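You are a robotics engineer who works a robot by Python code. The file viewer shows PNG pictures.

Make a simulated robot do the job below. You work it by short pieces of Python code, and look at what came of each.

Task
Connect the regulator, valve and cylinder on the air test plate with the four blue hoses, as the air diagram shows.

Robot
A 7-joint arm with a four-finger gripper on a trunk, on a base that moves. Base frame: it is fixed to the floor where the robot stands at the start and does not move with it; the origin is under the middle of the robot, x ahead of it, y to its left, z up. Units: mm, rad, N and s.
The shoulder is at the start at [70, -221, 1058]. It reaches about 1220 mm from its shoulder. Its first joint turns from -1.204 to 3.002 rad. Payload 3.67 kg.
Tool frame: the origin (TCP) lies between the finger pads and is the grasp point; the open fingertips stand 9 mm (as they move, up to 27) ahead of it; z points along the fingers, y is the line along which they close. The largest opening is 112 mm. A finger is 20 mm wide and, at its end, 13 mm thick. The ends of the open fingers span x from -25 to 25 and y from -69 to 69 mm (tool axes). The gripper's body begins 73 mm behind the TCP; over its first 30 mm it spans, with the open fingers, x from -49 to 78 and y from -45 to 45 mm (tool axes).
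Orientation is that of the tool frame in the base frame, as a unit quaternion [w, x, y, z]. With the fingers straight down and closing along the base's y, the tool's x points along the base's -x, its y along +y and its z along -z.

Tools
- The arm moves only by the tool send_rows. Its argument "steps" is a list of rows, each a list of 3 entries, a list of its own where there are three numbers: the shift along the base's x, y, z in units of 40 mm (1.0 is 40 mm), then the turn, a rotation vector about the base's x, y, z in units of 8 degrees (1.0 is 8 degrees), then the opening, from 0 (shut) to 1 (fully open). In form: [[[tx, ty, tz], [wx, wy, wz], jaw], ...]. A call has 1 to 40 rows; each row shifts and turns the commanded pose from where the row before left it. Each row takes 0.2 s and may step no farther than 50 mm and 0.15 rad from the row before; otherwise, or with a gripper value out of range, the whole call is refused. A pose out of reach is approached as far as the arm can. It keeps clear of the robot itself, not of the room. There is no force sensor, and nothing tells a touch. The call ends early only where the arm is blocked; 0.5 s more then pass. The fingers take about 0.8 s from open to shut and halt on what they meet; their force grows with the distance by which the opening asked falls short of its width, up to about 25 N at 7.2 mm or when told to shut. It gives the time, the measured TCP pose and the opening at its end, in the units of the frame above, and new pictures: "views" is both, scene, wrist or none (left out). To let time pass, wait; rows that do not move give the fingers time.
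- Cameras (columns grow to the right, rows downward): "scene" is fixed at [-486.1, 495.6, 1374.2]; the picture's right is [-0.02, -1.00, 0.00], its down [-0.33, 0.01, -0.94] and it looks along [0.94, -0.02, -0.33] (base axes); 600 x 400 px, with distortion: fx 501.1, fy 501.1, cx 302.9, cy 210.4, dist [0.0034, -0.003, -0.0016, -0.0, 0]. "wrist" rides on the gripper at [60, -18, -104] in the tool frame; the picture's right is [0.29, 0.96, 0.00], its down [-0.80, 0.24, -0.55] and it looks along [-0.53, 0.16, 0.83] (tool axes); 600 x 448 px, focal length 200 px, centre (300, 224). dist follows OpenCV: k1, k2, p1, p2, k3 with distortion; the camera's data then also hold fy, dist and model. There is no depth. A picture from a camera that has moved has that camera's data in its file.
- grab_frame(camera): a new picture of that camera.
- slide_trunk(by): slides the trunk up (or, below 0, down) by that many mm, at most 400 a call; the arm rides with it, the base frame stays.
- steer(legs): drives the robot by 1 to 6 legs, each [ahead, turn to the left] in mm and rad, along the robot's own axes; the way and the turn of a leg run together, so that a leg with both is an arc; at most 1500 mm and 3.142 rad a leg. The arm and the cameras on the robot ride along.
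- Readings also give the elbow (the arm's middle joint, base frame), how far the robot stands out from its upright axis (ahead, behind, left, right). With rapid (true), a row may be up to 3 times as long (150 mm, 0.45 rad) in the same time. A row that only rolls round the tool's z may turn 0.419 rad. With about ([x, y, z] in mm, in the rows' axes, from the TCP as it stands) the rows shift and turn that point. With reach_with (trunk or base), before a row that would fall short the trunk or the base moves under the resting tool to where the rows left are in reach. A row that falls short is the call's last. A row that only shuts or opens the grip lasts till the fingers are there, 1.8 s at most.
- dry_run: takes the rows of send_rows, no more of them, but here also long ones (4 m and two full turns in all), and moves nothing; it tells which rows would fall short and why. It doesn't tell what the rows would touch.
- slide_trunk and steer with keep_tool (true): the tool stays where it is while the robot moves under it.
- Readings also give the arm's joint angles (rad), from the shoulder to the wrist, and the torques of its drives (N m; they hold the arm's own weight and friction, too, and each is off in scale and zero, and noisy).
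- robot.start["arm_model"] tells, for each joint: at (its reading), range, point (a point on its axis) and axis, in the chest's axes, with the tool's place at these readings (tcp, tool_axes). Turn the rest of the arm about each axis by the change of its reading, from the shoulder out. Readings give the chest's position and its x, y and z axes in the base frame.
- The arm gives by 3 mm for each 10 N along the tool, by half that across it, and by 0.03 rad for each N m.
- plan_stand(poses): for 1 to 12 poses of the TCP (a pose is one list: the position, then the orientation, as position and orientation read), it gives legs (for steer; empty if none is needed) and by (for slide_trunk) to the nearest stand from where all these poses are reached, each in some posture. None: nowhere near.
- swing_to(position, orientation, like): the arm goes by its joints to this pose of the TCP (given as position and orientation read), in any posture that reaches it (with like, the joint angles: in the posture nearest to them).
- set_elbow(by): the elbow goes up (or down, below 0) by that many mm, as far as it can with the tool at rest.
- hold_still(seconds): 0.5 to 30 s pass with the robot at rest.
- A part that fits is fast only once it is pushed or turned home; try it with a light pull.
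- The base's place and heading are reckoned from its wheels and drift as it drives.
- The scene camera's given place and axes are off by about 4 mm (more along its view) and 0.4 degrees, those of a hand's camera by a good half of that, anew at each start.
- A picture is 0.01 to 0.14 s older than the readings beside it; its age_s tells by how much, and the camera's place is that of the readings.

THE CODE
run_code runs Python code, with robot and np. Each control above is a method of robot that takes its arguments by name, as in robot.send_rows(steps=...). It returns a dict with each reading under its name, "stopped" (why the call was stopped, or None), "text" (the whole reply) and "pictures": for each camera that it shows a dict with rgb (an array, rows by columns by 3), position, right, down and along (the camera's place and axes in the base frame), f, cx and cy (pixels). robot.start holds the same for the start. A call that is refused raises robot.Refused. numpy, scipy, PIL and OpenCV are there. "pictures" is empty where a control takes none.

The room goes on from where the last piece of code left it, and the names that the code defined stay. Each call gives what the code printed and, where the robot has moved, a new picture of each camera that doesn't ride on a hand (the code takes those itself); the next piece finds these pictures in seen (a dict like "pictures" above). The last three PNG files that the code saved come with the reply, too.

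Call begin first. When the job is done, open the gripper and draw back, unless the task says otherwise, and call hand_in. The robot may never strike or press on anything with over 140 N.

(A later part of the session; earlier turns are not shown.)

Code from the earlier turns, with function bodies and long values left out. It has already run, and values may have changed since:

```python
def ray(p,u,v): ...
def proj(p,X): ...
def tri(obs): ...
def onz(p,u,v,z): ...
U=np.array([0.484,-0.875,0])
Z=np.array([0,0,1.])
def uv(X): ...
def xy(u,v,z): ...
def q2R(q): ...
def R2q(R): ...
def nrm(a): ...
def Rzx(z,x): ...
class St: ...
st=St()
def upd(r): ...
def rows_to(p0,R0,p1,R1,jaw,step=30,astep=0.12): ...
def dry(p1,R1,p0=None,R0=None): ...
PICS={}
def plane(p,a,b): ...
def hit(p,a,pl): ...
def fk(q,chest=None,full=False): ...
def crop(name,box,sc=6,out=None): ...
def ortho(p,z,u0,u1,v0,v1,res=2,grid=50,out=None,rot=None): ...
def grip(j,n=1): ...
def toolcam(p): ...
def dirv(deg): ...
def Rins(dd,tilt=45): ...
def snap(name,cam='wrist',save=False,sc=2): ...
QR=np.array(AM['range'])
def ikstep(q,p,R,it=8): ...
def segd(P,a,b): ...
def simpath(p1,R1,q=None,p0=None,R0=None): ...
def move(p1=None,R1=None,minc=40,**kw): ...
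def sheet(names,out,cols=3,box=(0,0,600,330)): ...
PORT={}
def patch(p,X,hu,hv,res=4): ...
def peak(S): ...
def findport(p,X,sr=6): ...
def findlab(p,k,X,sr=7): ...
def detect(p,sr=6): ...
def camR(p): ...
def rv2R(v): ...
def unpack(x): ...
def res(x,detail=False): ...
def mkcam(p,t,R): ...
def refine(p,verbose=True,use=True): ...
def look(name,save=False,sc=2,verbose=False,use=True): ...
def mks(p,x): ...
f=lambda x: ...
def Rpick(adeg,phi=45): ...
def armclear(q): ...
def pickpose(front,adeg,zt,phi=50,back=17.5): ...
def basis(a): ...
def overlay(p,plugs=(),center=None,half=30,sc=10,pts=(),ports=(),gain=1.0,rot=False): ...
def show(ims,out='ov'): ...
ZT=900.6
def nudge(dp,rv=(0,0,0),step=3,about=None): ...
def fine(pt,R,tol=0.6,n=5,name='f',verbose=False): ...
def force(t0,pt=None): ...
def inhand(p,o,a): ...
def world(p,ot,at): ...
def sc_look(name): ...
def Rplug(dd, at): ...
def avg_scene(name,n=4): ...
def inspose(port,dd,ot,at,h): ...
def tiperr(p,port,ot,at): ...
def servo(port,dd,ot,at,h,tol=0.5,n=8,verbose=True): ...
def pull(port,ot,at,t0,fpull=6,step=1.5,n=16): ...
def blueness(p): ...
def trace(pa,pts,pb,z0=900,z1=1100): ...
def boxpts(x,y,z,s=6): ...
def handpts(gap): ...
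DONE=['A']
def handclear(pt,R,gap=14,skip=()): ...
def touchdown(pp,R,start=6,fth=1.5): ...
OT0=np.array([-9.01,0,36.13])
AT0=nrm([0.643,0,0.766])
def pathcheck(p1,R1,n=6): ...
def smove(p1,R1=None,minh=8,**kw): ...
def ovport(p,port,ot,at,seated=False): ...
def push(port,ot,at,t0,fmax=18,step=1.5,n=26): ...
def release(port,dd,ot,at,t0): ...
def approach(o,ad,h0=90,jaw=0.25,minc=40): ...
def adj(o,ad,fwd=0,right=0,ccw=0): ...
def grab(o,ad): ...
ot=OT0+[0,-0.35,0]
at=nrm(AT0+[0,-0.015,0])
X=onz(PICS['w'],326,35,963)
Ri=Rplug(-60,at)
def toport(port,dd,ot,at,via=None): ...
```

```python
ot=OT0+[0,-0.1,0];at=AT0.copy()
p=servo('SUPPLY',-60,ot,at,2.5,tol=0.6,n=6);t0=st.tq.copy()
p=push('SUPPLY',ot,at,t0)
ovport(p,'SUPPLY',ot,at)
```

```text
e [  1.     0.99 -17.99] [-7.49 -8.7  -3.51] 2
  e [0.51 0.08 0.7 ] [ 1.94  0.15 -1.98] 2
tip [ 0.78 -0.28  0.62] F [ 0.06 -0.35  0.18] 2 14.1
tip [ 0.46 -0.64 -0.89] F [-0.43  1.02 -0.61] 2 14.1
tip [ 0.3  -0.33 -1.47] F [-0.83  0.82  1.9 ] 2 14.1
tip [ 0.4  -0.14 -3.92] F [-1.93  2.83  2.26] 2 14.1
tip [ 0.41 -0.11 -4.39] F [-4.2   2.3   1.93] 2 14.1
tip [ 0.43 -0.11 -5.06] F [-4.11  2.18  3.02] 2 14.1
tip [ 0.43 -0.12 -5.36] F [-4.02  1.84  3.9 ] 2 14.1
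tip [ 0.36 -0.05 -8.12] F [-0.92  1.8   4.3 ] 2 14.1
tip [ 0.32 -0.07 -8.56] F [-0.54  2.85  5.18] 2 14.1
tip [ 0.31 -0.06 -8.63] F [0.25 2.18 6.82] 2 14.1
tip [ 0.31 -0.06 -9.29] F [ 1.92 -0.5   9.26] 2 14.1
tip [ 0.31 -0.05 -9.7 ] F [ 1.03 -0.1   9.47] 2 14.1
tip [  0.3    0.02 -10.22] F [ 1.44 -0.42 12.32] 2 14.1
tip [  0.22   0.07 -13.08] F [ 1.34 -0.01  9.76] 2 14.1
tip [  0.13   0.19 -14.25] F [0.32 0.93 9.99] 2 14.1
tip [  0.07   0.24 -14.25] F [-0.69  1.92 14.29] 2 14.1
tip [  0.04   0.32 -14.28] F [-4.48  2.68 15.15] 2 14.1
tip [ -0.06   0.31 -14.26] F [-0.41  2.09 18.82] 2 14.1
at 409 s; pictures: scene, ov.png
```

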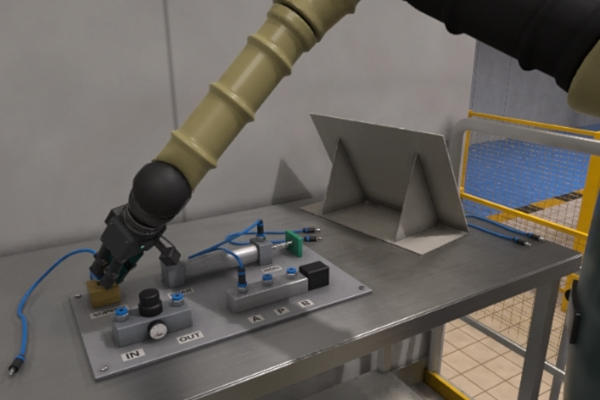

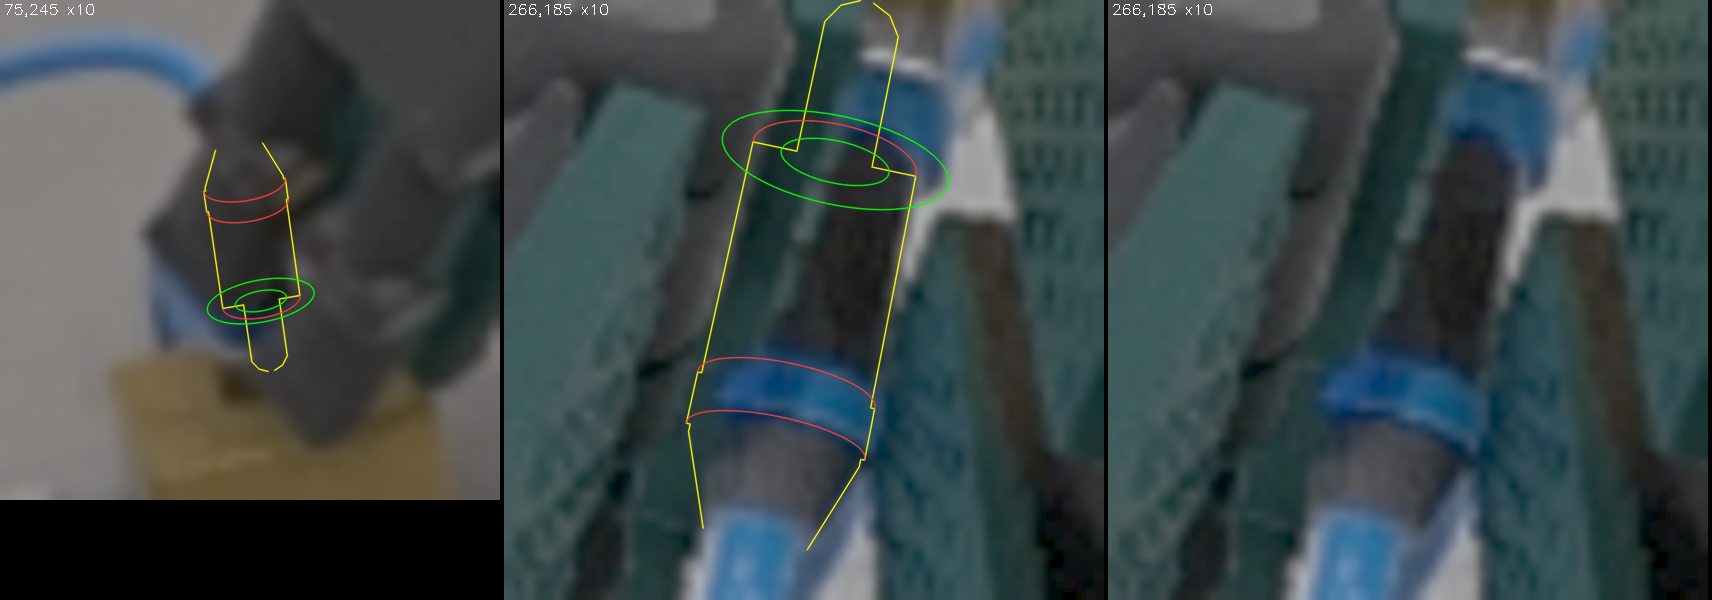

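```python
release('SUPPLY',-60,ot,at,t0)
smove(xy(-680,560,1090),Rins(-110,0),jaw=0.6)
smove(xy(-700,550,1020),Rins(-115,0));p=look('w',save=True,verbose=True);print(st.q,uv(st.r['elbow']));s2=avg_scene('sb')
c=uv(onz(s2,17,364,907.1));print(c)
ortho('w',907.1,round(c[0],-1)-60,round(c[0],-1)+60,round(c[1],-1)-50,round(c[1],-1)+70,res=8,grid=10,out='or1');
```

```text
tip [ -0.05   0.41 -14.33] F [ 0.75  3.34 17.12] 2
tip [ -0.03   0.4  -14.32] F [ 0.7   3.37 15.08] 2
tip [ -0.07   0.4  -14.4 ] F [ 3.09  1.5  13.13] 2
tip [ -0.05   0.37 -14.43] F [1.49 0.77 8.99] 2
tip [ -0.02   0.3  -14.36] F [-2.51  0.29  3.96] 2
tip [ -0.05   0.33 -14.41] F [ 1.33 -0.7   2.73] 2
tip [ -0.02   0.27 -14.38] F [ 1.32 -0.77  0.73] 2
tip [ -0.     0.26 -14.38] F [-1.66  0.49 -5.7 ] 2
tip [ -0.03   0.23 -14.31] F [-2.98 -2.26 -8.74] 2
refine ['OUT', 'IN', 'lIN', 'lOUT'] [ 1.05  0.66 -0.46] [0.31 0.43 0.12] maxres 0.1379254726456054
[ 1.96  0.16  0.81  1.32  2.19  1.07 -1.27] [-278.47  462.57 1452.  ]
[-723.22  575.41  907.1 ]
at 421 s; pictures: scene, w.png, or1.png
```

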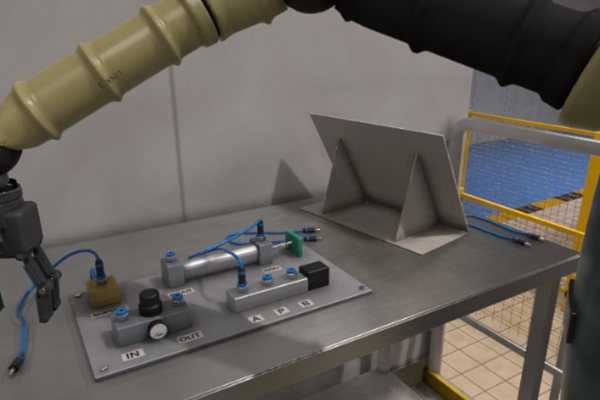

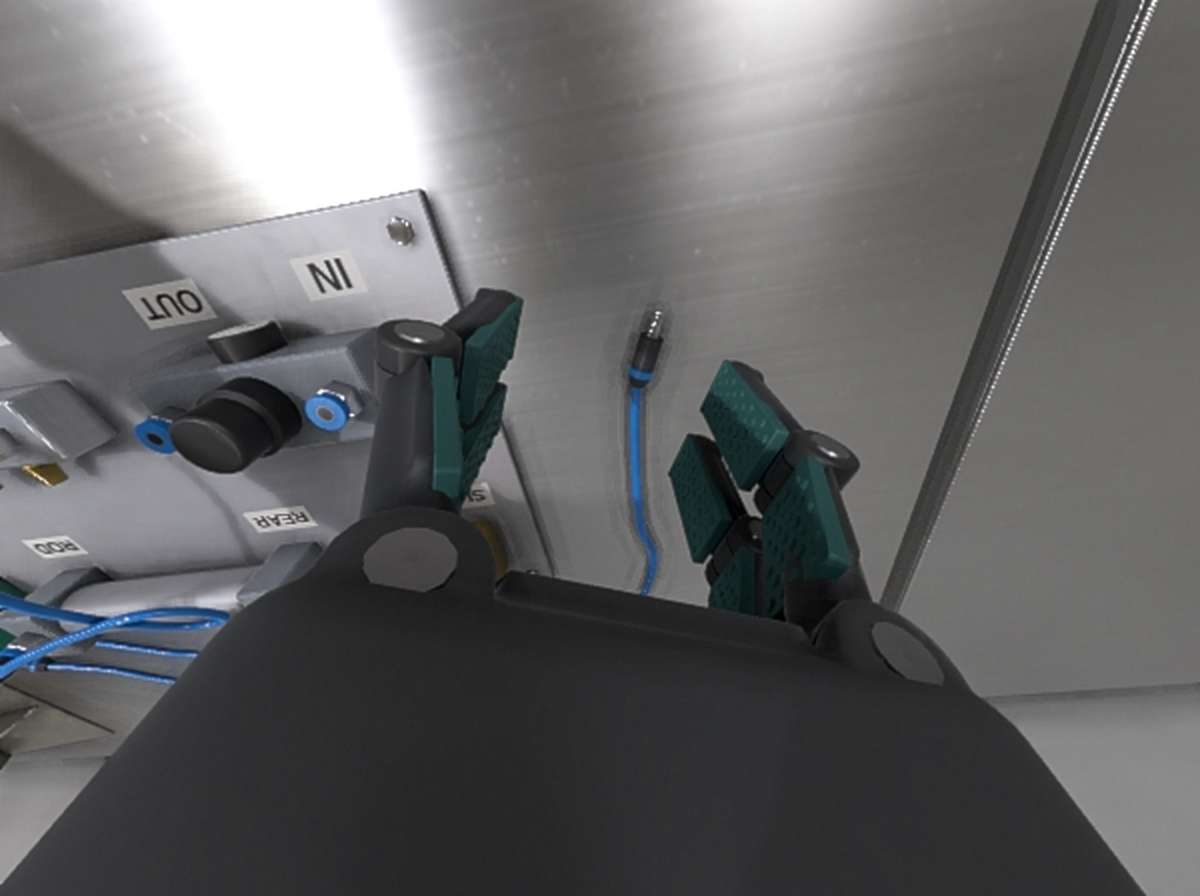

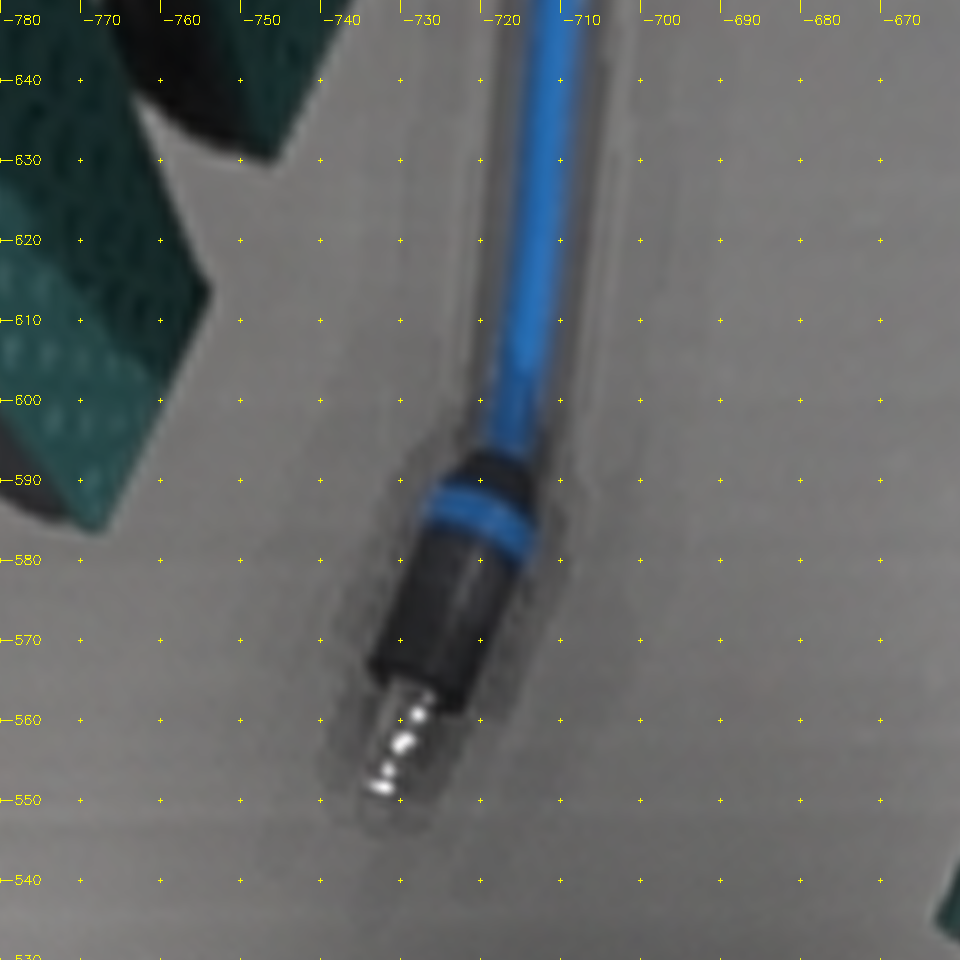

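```python
o=xy(-728,563.8,907.1);ad=-110.5
pp,R=pickpose(o,ad,ZT);print(simpath(pp,R),dry(pp+20*Z,R))
smove(st.p+60*Z)
approach(o,ad,h0=110)
```

```text
(array([ 1.48,  0.23,  1.22,  0.74,  2.66,  1.46, -1.9 ]), np.float64(314.0956144808118), np.float64(227.17190703064023), np.float64(0.0003527585350291787)) every row is in reach
{'table': 0.0, 'plate': 49.7, 'SUPPLYplug': 50.3, 'sup': 59.5, 'SUPPLY': 64.1} (array([ 1.61,  0.27,  1.22,  0.85,  2.7 ,  1.49, -1.8 ]), np.float64(314.53349742746167), np.float64(227.12522950650202), np.float64(0.00011027681035035802))
[ 1.45  0.25  1.37  0.77  2.53  1.5  -1.82] [-260.88  501.18 1207.8 ] 1
at 429 s; pictures: scene, ov.png
```

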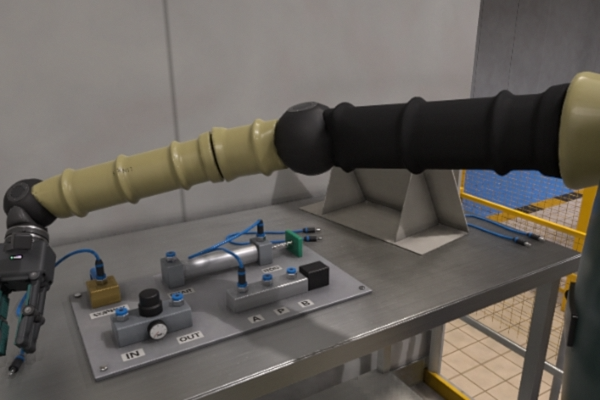

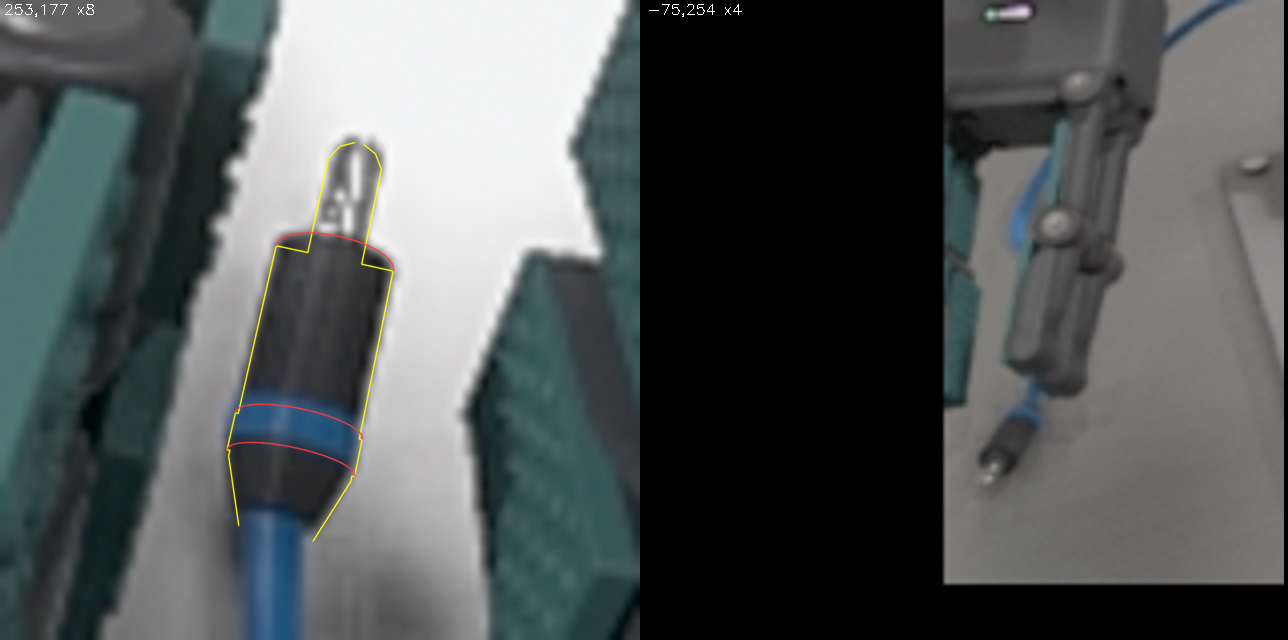

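```python
o,ad=adj(o,ad,0.3,0,0)
grab(o,ad)
```

```text
[-0.2  -0.33  4.76] [ 0.04 -0.38 -0.96] 1
[-0.43 -0.06  3.38] [ 0.27 -0.31 -0.81] 1
[ 0.3  -0.82  1.9 ] [ 0.14  0.02 -0.54] 1
[-0.78 -0.65  1.86] [ 0.03 -0.25 -0.36] 1
[-0.46 -0.42  1.89] [ 0.01 -0.09 -0.62] 1
[-0.73  0.08  0.57] [-0.04 -0.24 -1.  ] 1
[-1.15 -0.43  0.44] [ 0.05 -0.1  -0.08] 1
[-0.94 -0.12  0.31] [-0.25  0.11  2.69] 1
in hand (array([-9.05, -0.84, 35.56]), array([0.65, 0.  , 0.76]))
gap 13.9
gap 13.9
at 437 s; pictures: scene, ov.png
```

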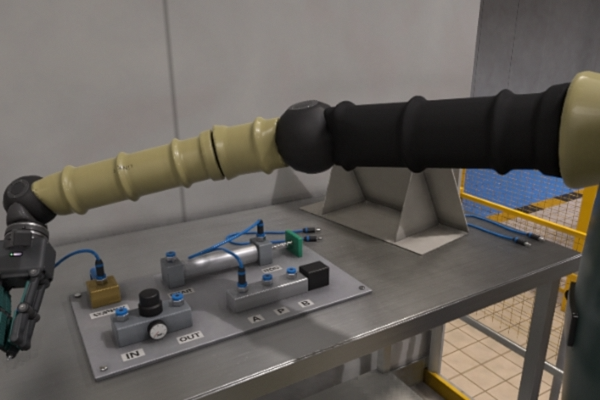

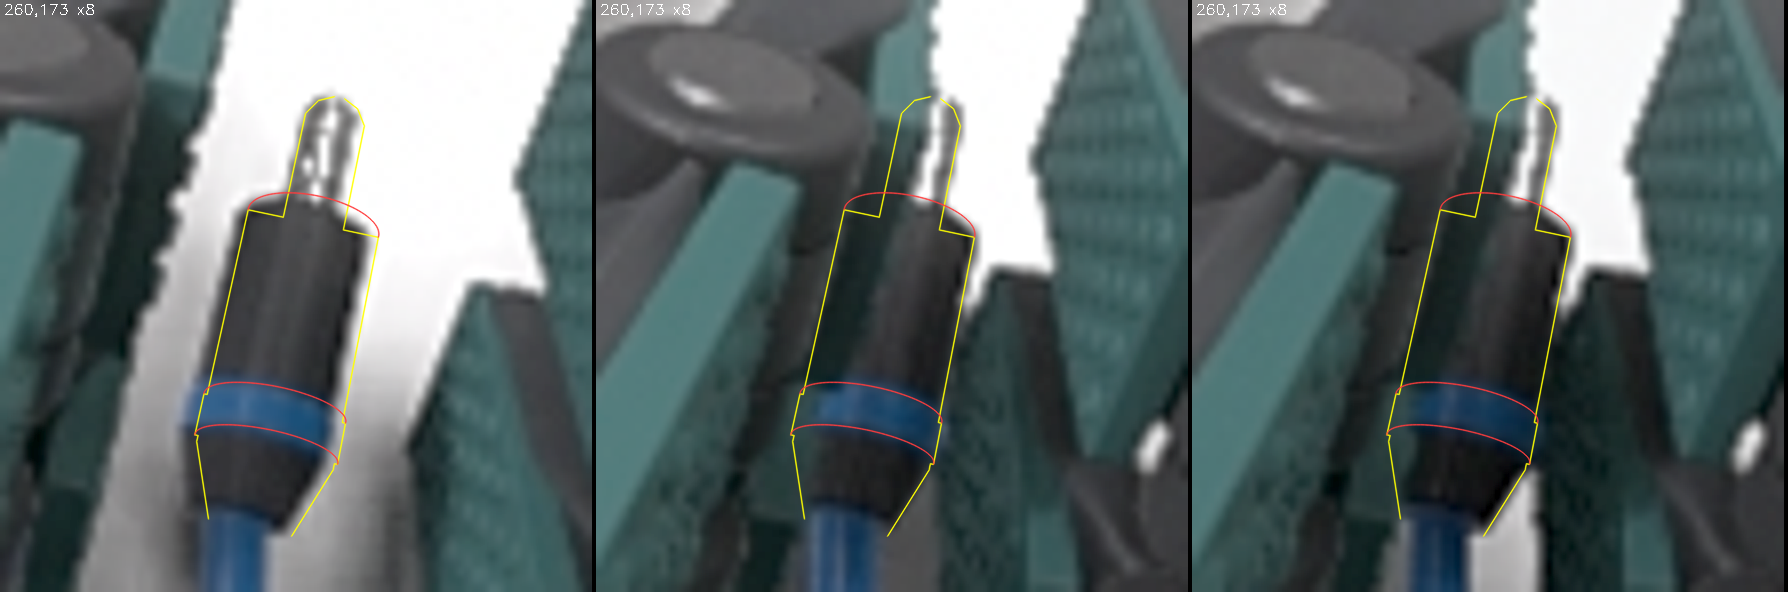

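```python
ot=OT0-0.2*AT0;at=AT0.copy()
smove(xy(-690,570,1070),step=12)
smove(xy(-640,540,1090),Rplug(-125,at),step=10,astep=0.08);sc_look('sa')
toport('IN',-130,ot,at)
```

```text
e [ -0.43  -1.03 -33.78] [ 0.01  2.61 -4.48] 4
  e [ 0.62 -0.99 -0.11] [ 0.04  1.42 -5.4 ] 3
  e [ 0.64 -1.01 -0.11] [-0.28  1.5  -5.09] 3
  e [ 0.87  0.28 -0.66] [-0.64  2.04 -4.9 ] 3
[ 2.07  0.05  0.68  1.61  1.74  1.37 -0.57] 13.9
at 450 s; pictures: scene, ov.png, w.png
```

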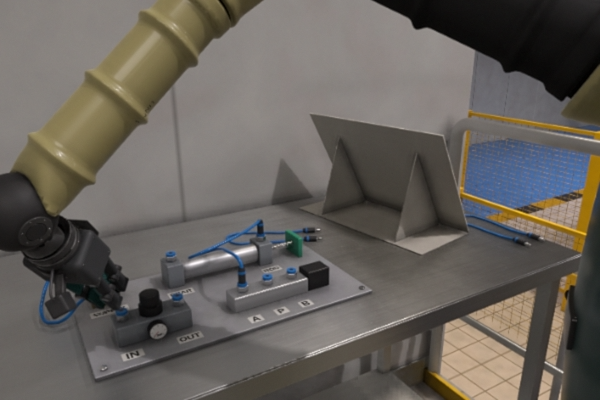

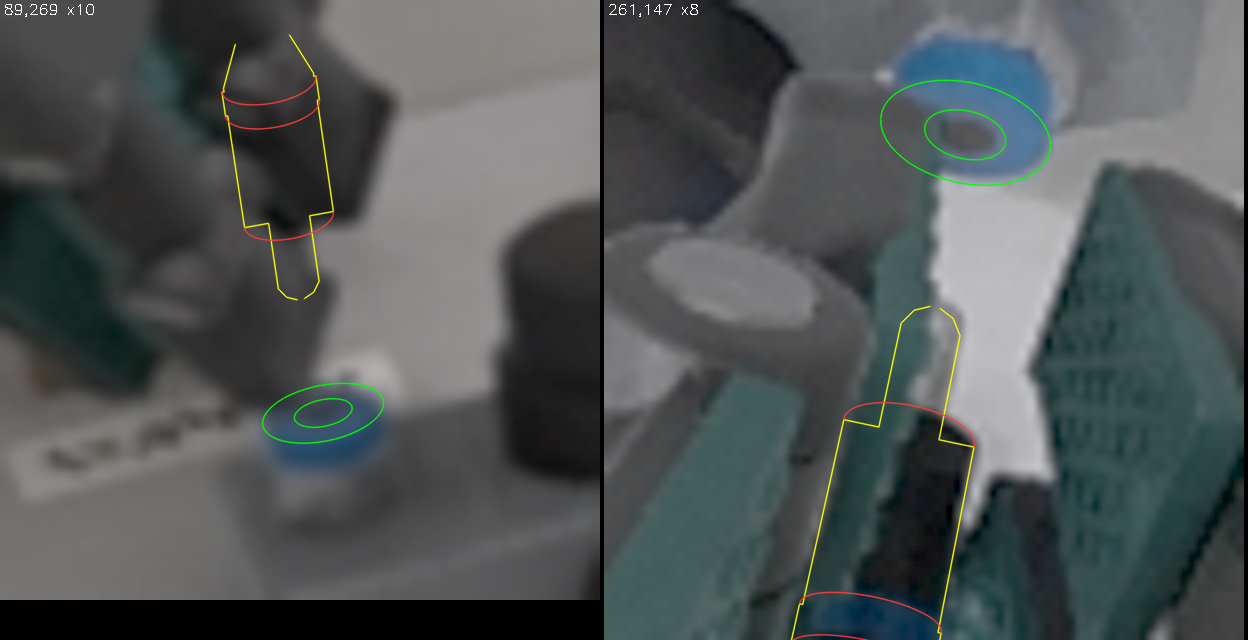

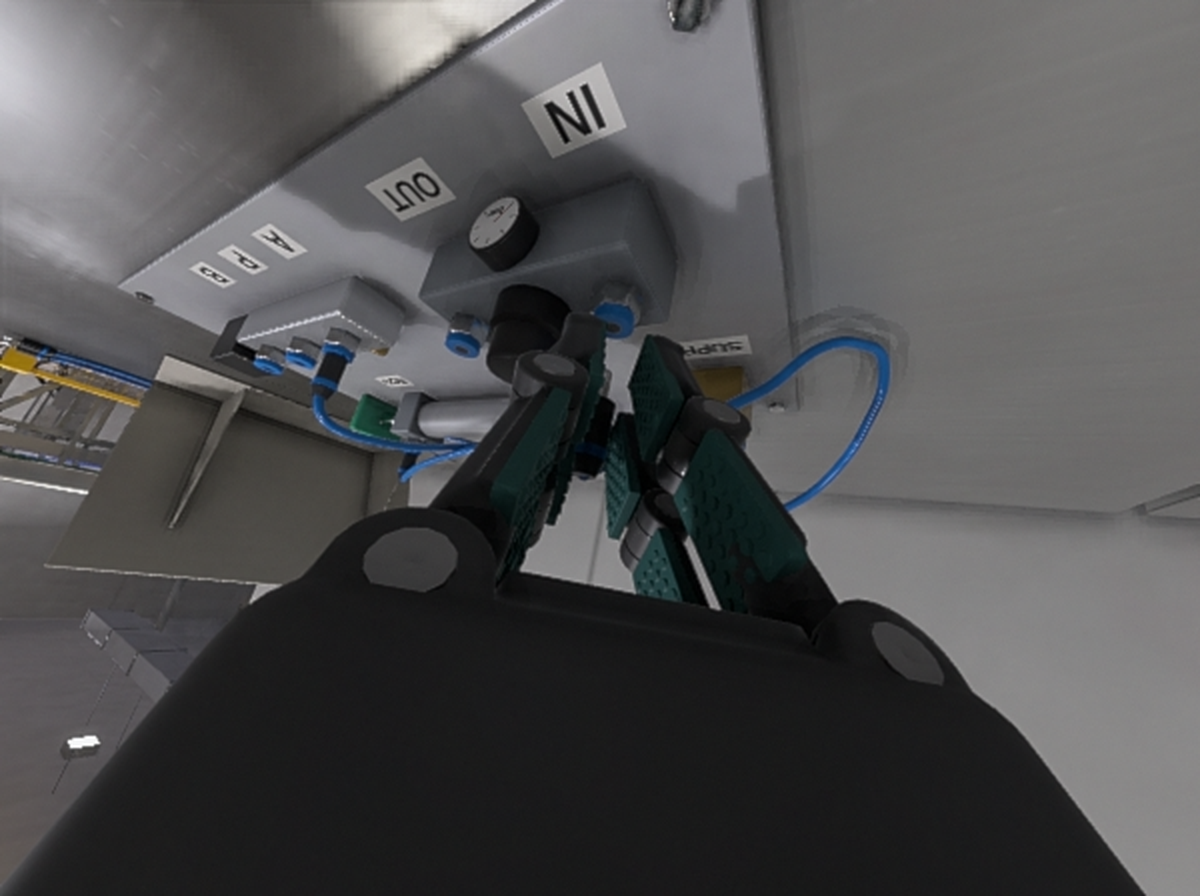

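```python
p=servo('IN',-130,ot,at,2.5,tol=0.6,n=6);t0=st.tq.copy()
p=push('IN',ot,at,t0)
ovport(p,'IN',ot,at)
```

```text
e [  0.86   0.25 -18.14] [-0.65  2.07 -4.91] 3
  e [-1.31  0.73  1.48] [ 0.34  2.85 -4.25] 3
  e [-0.21  0.03 -0.76] [-1.6   1.66 -4.99] 3
tip [0.32 0.45 0.83] F [ 0.38 -0.39  0.44] 3 13.9
tip [-0.26 -0.22 -0.6 ] F [ 0.3  -0.43  0.43] 3 13.9
tip [ 0.07  0.21 -1.98] F [ 0.42 -0.17  0.17] 3 13.9
tip [ 0.66  0.47 -3.14] F [ 0.9  -0.52  1.46] 3 13.9
tip [ 0.55  0.41 -3.65] F [ 2.96 -0.36  2.8 ] 3 13.9
tip [ 0.53  0.41 -4.82] F [ 3.74 -0.06  4.15] 3 13.9
tip [ 0.7   0.56 -6.32] F [ 1.59 -0.41  4.15] 3 13.9
tip [ 0.46  0.44 -7.29] F [ 0.65 -0.26  3.57] 3 13.9
tip [ 0.6   0.51 -8.29] F [1.18 0.7  6.04] 3 13.9
tip [ 0.52  0.31 -8.68] F [ 1.09 -0.09  7.53] 3 13.9
tip [ 0.67  0.47 -9.45] F [ 1.1  -0.32  9.69] 3 13.9
tip [ 0.59  0.47 -9.48] F [ 1.16 -0.46 11.01] 3 13.9
tip [  0.57   0.45 -10.53] F [ 2.25  1.2  14.22] 3 13.9
tip [  0.4    0.37 -13.11] F [ 2.84  1.33 10.82] 3 13.9
tip [  0.32   0.33 -14.14] F [ 2.82  1.97 10.2 ] 2 13.9
tip [  0.37   0.36 -14.35] F [ 4.56 -0.03 14.85] 3 13.9
tip [  0.23   0.42 -14.31] F [ 5.38 -0.25 17.65] 3 13.9
tip [  0.15   0.5  -14.37] F [ 2.65 -0.64 20.26] 3 13.9
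at 461 s; pictures: scene, ov.png
```

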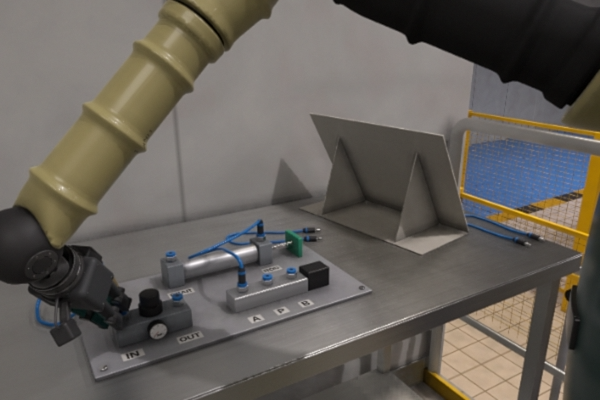

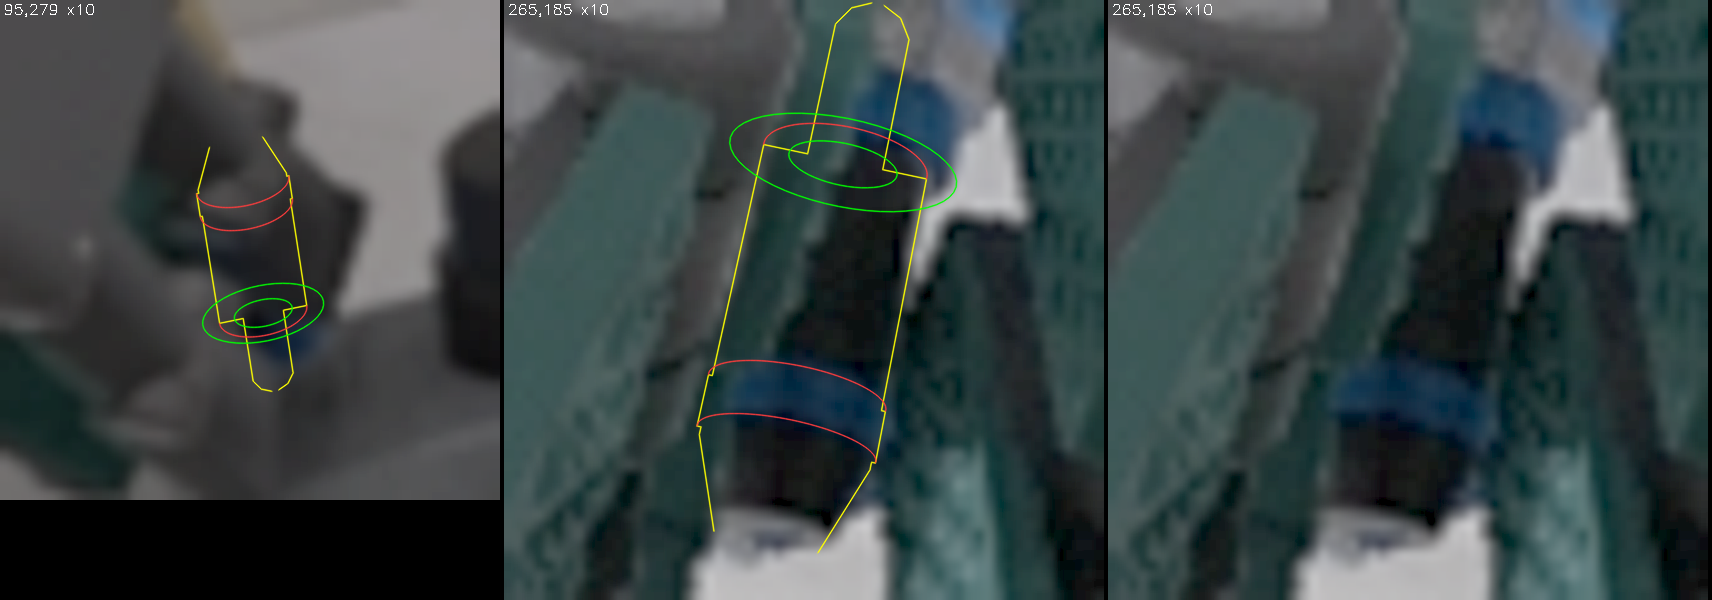

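```python
def release(port,dd,ot,at,t0,jaw=0.22):
    p=pull(port,ot,at,t0);e=tiperr(p,port,ot,at)
    if e[2]>-12.5: raise RuntimeError('plug came up')
    nudge([0,0,-3]);grip(jaw,2)
    move(st.p+35*dirv(dd)+25*Z,step=8);move(st.p+70*Z,step=15);DONE.append(port)
release('IN',-130,ot,at,t0)
smove(xy(-480,600,1160),Rins(-90,0),jaw=0.6);look('w0',save=True)
smove(xy(-150,790,1120),Rins(-70,0));
smove(xy(-110,800,1040),Rins(-60,0));p=look('w',save=True,verbose=True);print(st.q,uv(st.r['elbow']),armclear(st.q))
ortho('w',907.1,-300,0,720,920,res=4,grid=20,out='or1');
```

```text
tip [  0.15   0.54 -14.41] F [ 2.77 -0.06 17.09] 3
tip [  0.18   0.57 -14.45] F [ 2.76  0.06 14.32] 3
tip [  0.1    0.53 -14.37] F [ 2.33  0.12 11.78] 3
tip [  0.13   0.48 -14.35] F [1.99 0.04 7.51] 3
tip [  0.04   0.47 -14.43] F [ 1.57 -0.27  2.6 ] 3
tip [ -0.09   0.25 -14.15] F [-1.85  0.84 -2.44] 3
tip [  0.19   0.56 -14.64] F [-0.63 -0.78 -5.43] 3
tip [  0.12   0.47 -14.55] F [-0.38 -2.02 -9.12] 3
refine ['lROD'] [-0.83 -0.23  0.24] [-0.09  0.64  0.41] maxres 0.02489215260106903
[ 2.1   1.16  0.82  1.52  1.79  1.33 -2.83] [ 214.98  461.59 1370.  ] (np.float64(91.75248887878882), np.float64(158.90072754267862))
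at 476 s; pictures: scene, w0.png, w.png, or1.png
```

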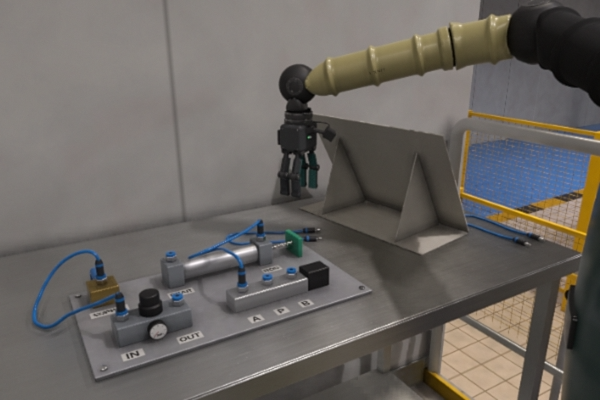

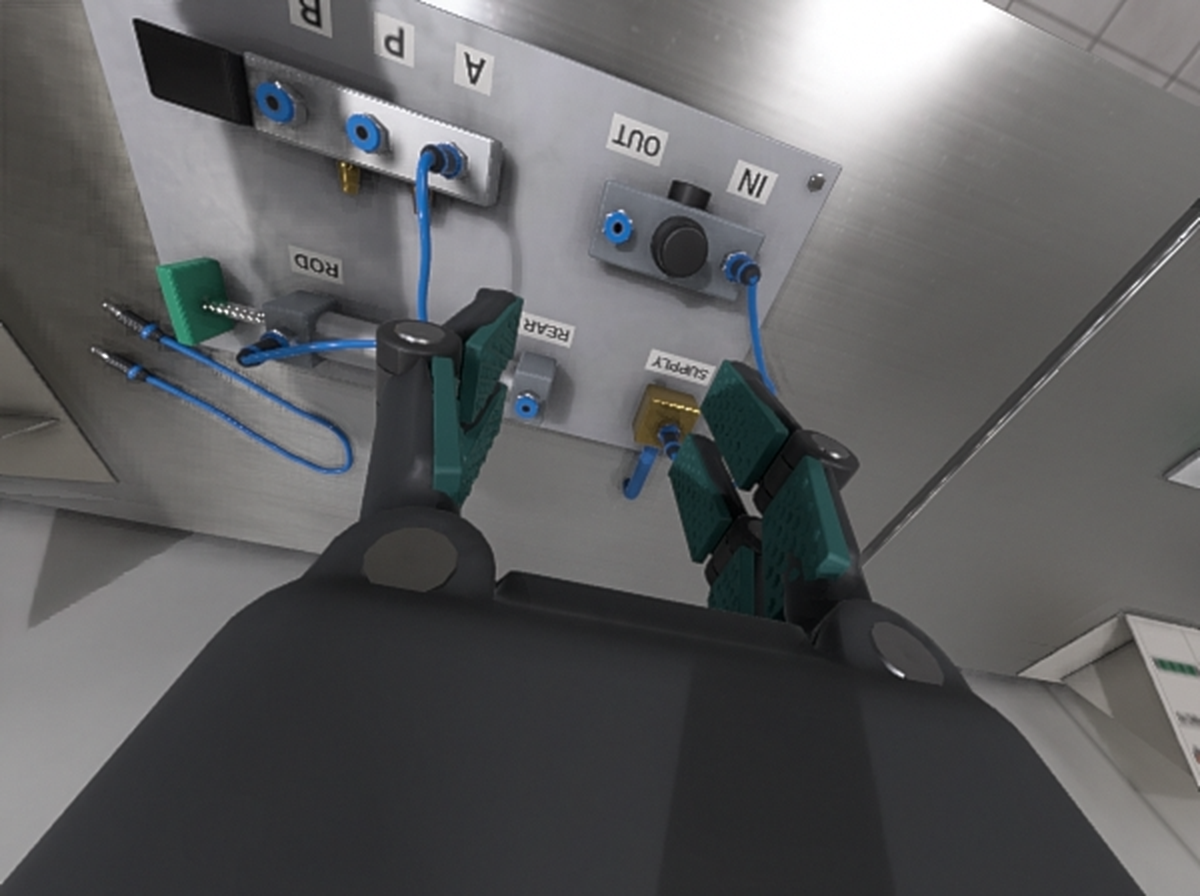

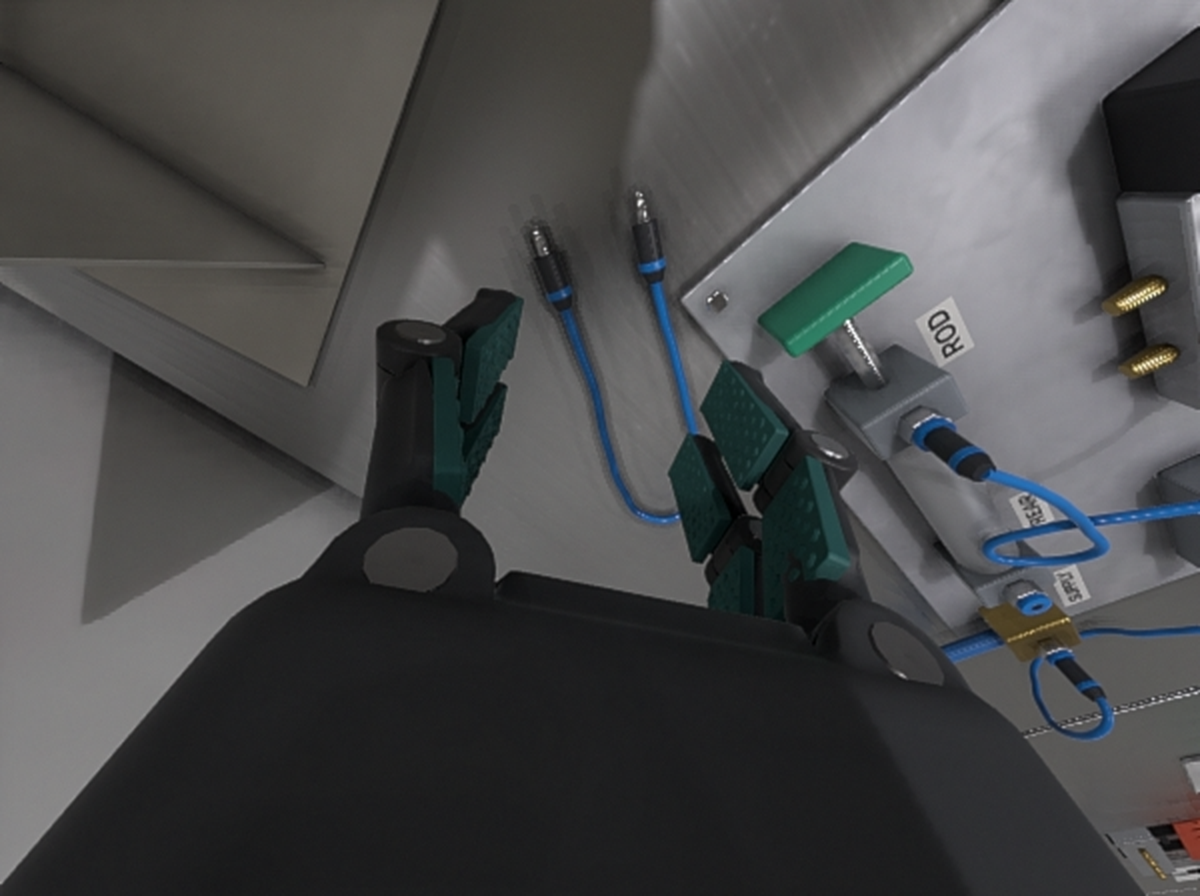

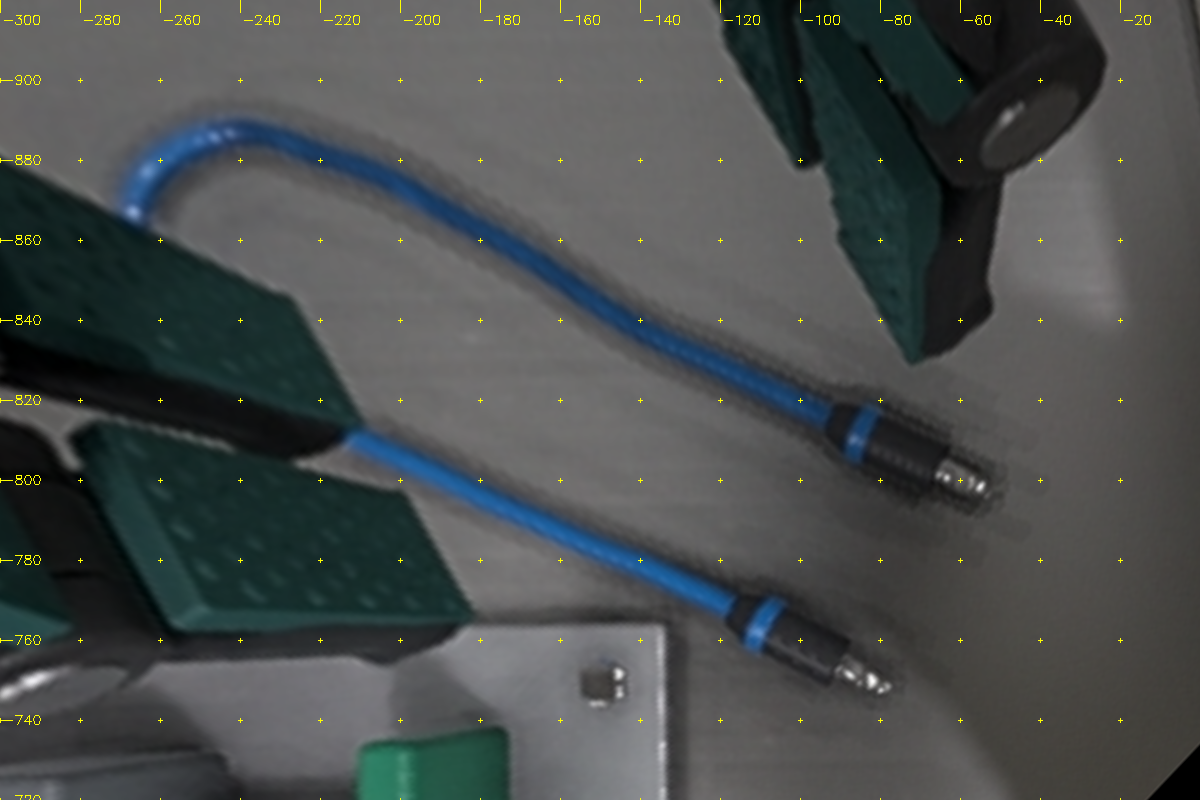

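```python
def allik(p,R,n=60):
    rs=np.random.RandomState(1);out=[]
    for i in range(n):
        q0=rs.uniform(QR[:,0],QR[:,1]);q0[:4]=st.q[:4]+rs.randn(4)*0.4;q0=np.clip(q0,QR[:,0],QR[:,1])
        q,e=ikstep(q0,p,R,60)
        if e<2e-3:
            m=np.minimum(q-QR[:,0],QR[:,1]-q).min();c=armclear(q)[0];out.append((m,c,q,uv(fk(q,full=True)[2][3])))
    out.sort(key=lambda t:-min(t[0],0.5)*200-min(t[1],100))
    for m,c,q,el in out[:6]:print(round(m,2),round(c),q,el)
    return out
o4=xy(-65.5,802.5,907.1);pp,R=pickpose(o4,-25.5,ZT);print(handclear(pp,R,28));s4=allik(pp,R)
print(simpath(pp+80*Z,R),dry(pp+80*Z,R))
o3=xy(366,482,907.1);pp,R=pickpose(o3,-90,ZT);s3=allik(pp,R)
for dd in(-120,-135,-150,-165):print(dd,handclear(*inspose('REAR',dd,ot,at,-14),gap=24),simpath(*inspose('REAR',dd,ot,at,-14))[0])
```

```text
{'table': 0.0, 'plate': 32.9, 'rodpl': 64.2, 'cyl': 99.4, 'ROD': 111.8}
0.61 78 [ 1.86  0.26 -0.29  1.06 -0.46 -1.4  -0.7 ] [-206.78  512.76 1382.82]
0.42 78 [ 1.89  0.42 -0.01  1.06  2.37  1.5   2.58] [-134.18  528.85 1386.38]
0.36 78 [1.88 0.51 0.15 1.06 2.22 1.57 2.65] [ -95.32  535.24 1377.89]
0.34 78 [1.88 0.53 0.19 1.06 2.19 1.59 2.66] [ -87.83  536.3  1375.31]
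0.34 78 [ 1.85  0.62  0.37  1.06 -1.11 -1.67 -0.43] [ -50.11  540.49 1357.86]
0.33 78 [ 1.6  -0.07 -1.05  1.06  0.39 -1.38 -1.17] [-348.83  456.98 1269.92]
(array([ 1.76,  0.85,  0.95,  1.12,  1.6 ,  2.01, -3.  ]), np.float64(47.25462400183032), np.float64(85.08365682542387), np.float64(0.5144214273217923)) would fall short: row 2, 3, 4 (row 2: joint 7 at its end (1 is at the shoulder); short by 8.0 mm and 0.209 rad; another posture of the arm reaches the last pose; with reach_with the robot looks for a place from which the rows are in reach)
0.51 84 [ 2.46  0.98 -0.79  1.45 -0.45 -1.37 -0.3 ] [ 210.38  431.49 1465.04]
0.33 84 [ 2.64  1.07 -0.79  1.45 -0.62 -1.44 -0.17] [ 261.87  395.91 1458.58]
0.25 84 [ 0.39  1.83  1.99  1.45 -1.06 -1.76  0.11] [ 383.44  290.36 1370.07]
0.24 84 [ 0.43  1.82  1.96  1.45 -1.07 -1.77  0.11] [ 386.11  287.38 1365.92]
0.67 29 [ 1.84  0.63 -1.01  1.45  0.33 -1.34 -0.9 ] [   2.21  536.4  1362.96]
0.17 84 [ 0.73  1.8   1.76  1.45 -1.15 -1.84  0.15] [ 400.57  270.02 1339.45]
-120 {'REAR': 6.6, 'cyl': 10.8, 'knob': 28.3, 'INplug': 42.7, 'plate': 49.2} [ 1.94  0.47  0.8   1.68  1.3   1.4  -0.82]
-135 {'REAR': 6.6, 'cyl': 12.9, 'INplug': 22.3, 'knob': 30.2, 'SUPPLYplug': 48.6} [ 1.92  0.4   0.79  1.55  1.46  1.49 -0.7 ]
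-150 {'REAR': 6.6, 'cyl': 10.0, 'SUPPLYplug': 32.4, 'INplug': 33.0, 'knob': 49.0} [ 1.89  0.34  0.79  1.4   1.62  1.57 -0.59]
-165 {'REAR': 6.6, 'cyl': 10.9, 'SUPPLYplug': 33.3, 'plate': 49.2, 'table': 57.2} [ 1.86  0.3   0.77  1.25  1.78  1.65 -0.48]
at 476 s; pictures: scene
```

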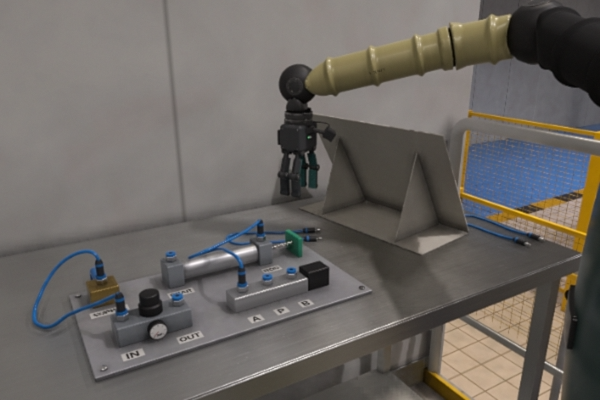

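```python
smove(xy(-220,780,1200),Rins(-90,0),jaw=0.25)
for b in(-160,-230,-300,-370):
    smove(xy(-220,790,1200),Rins(b,0),astep=0.14);print(b,st.q)
o=o4;ad=-385.5
pp,R=pickpose(o,ad,ZT);print(simpath(pp+140*Z-40*U,R),dry(pp+140*Z-40*U,R))
smove(pp+140*Z-40*U,R,astep=0.1);print(st.q,uv(st.r['elbow']))
approach(o,ad,h0=80)
```

```text
-160 [ 2.29  0.94  0.76  1.45  2.    1.44 -1.02]
-230 [2.36 0.89 0.62 1.45 2.08 1.37 0.17]
-300 [2.44 0.81 0.45 1.46 2.2  1.29 1.34]
-370 [2.5  0.68 0.24 1.46 2.39 1.18 2.46]
(array([2.07, 0.4 , 0.02, 1.11, 2.34, 1.66, 2.57]), np.float64(155.35927184141647), np.float64(85.36241193147134), np.float64(3.0300064568530974e-05)) every row is in reach
[2.06 0.4  0.03 1.09 2.34 1.67 2.56] [-131.63  503.27 1465.9 ]
{'table': 0.0, 'plate': 32.9, 'rodpl': 64.2, 'cyl': 99.4, 'ROD': 111.8} (array([2.01, 0.45, 0.01, 1.12, 2.32, 1.58, 2.58]), np.float64(102.89775693024689), np.float64(85.37197975171341), np.float64(5.9802345987797495e-05))
[1.92 0.44 0.02 1.08 2.34 1.53 2.59] [-125.77  526.88 1399.  ] 0
at 498 s; pictures: scene, ov.png
```

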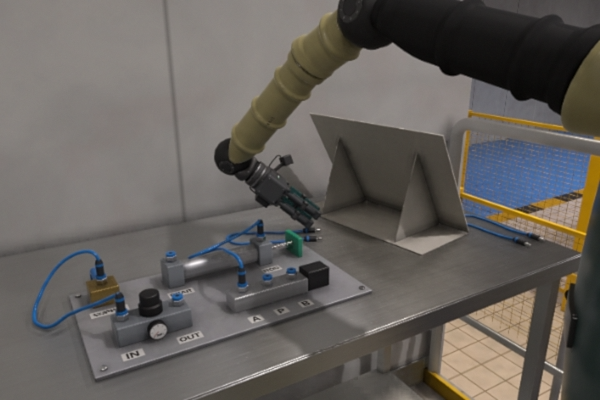

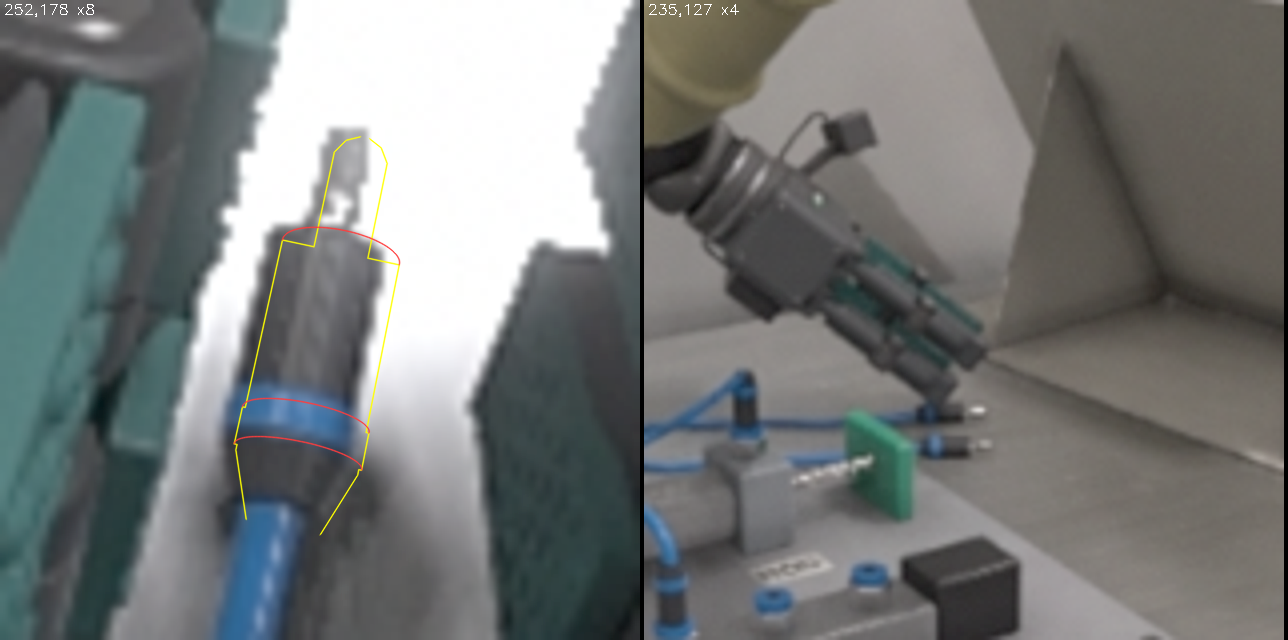

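```python
o,ad=adj(o,ad,0.3,-1.5,0)
grab(o,ad)
```

```text
[0.49 0.46 3.88] [ 0.8   0.23 -1.33] 0
[-0.14  0.04  2.44] [ 0.76 -0.27 -1.13] 0
[-0.47 -0.04  2.6 ] [ 0.44 -0.16 -1.01] 0
[-0.51  0.03  2.52] [ 0.29 -0.05 -0.96] 0
[-0.82 -0.72  0.79] [ 0.7  -0.17 -0.96] 0
[-0.84 -1.01  0.03] [ 0.59 -0.16 -0.43] 0
[-0.9  -1.1   0.03] [0.88 0.68 1.72] 0
in hand (array([-8.34, -1.27, 35.97]), array([0.65, 0.01, 0.76]))
gap 13.9
gap 13.9
at 508 s; pictures: scene, ov.png
```

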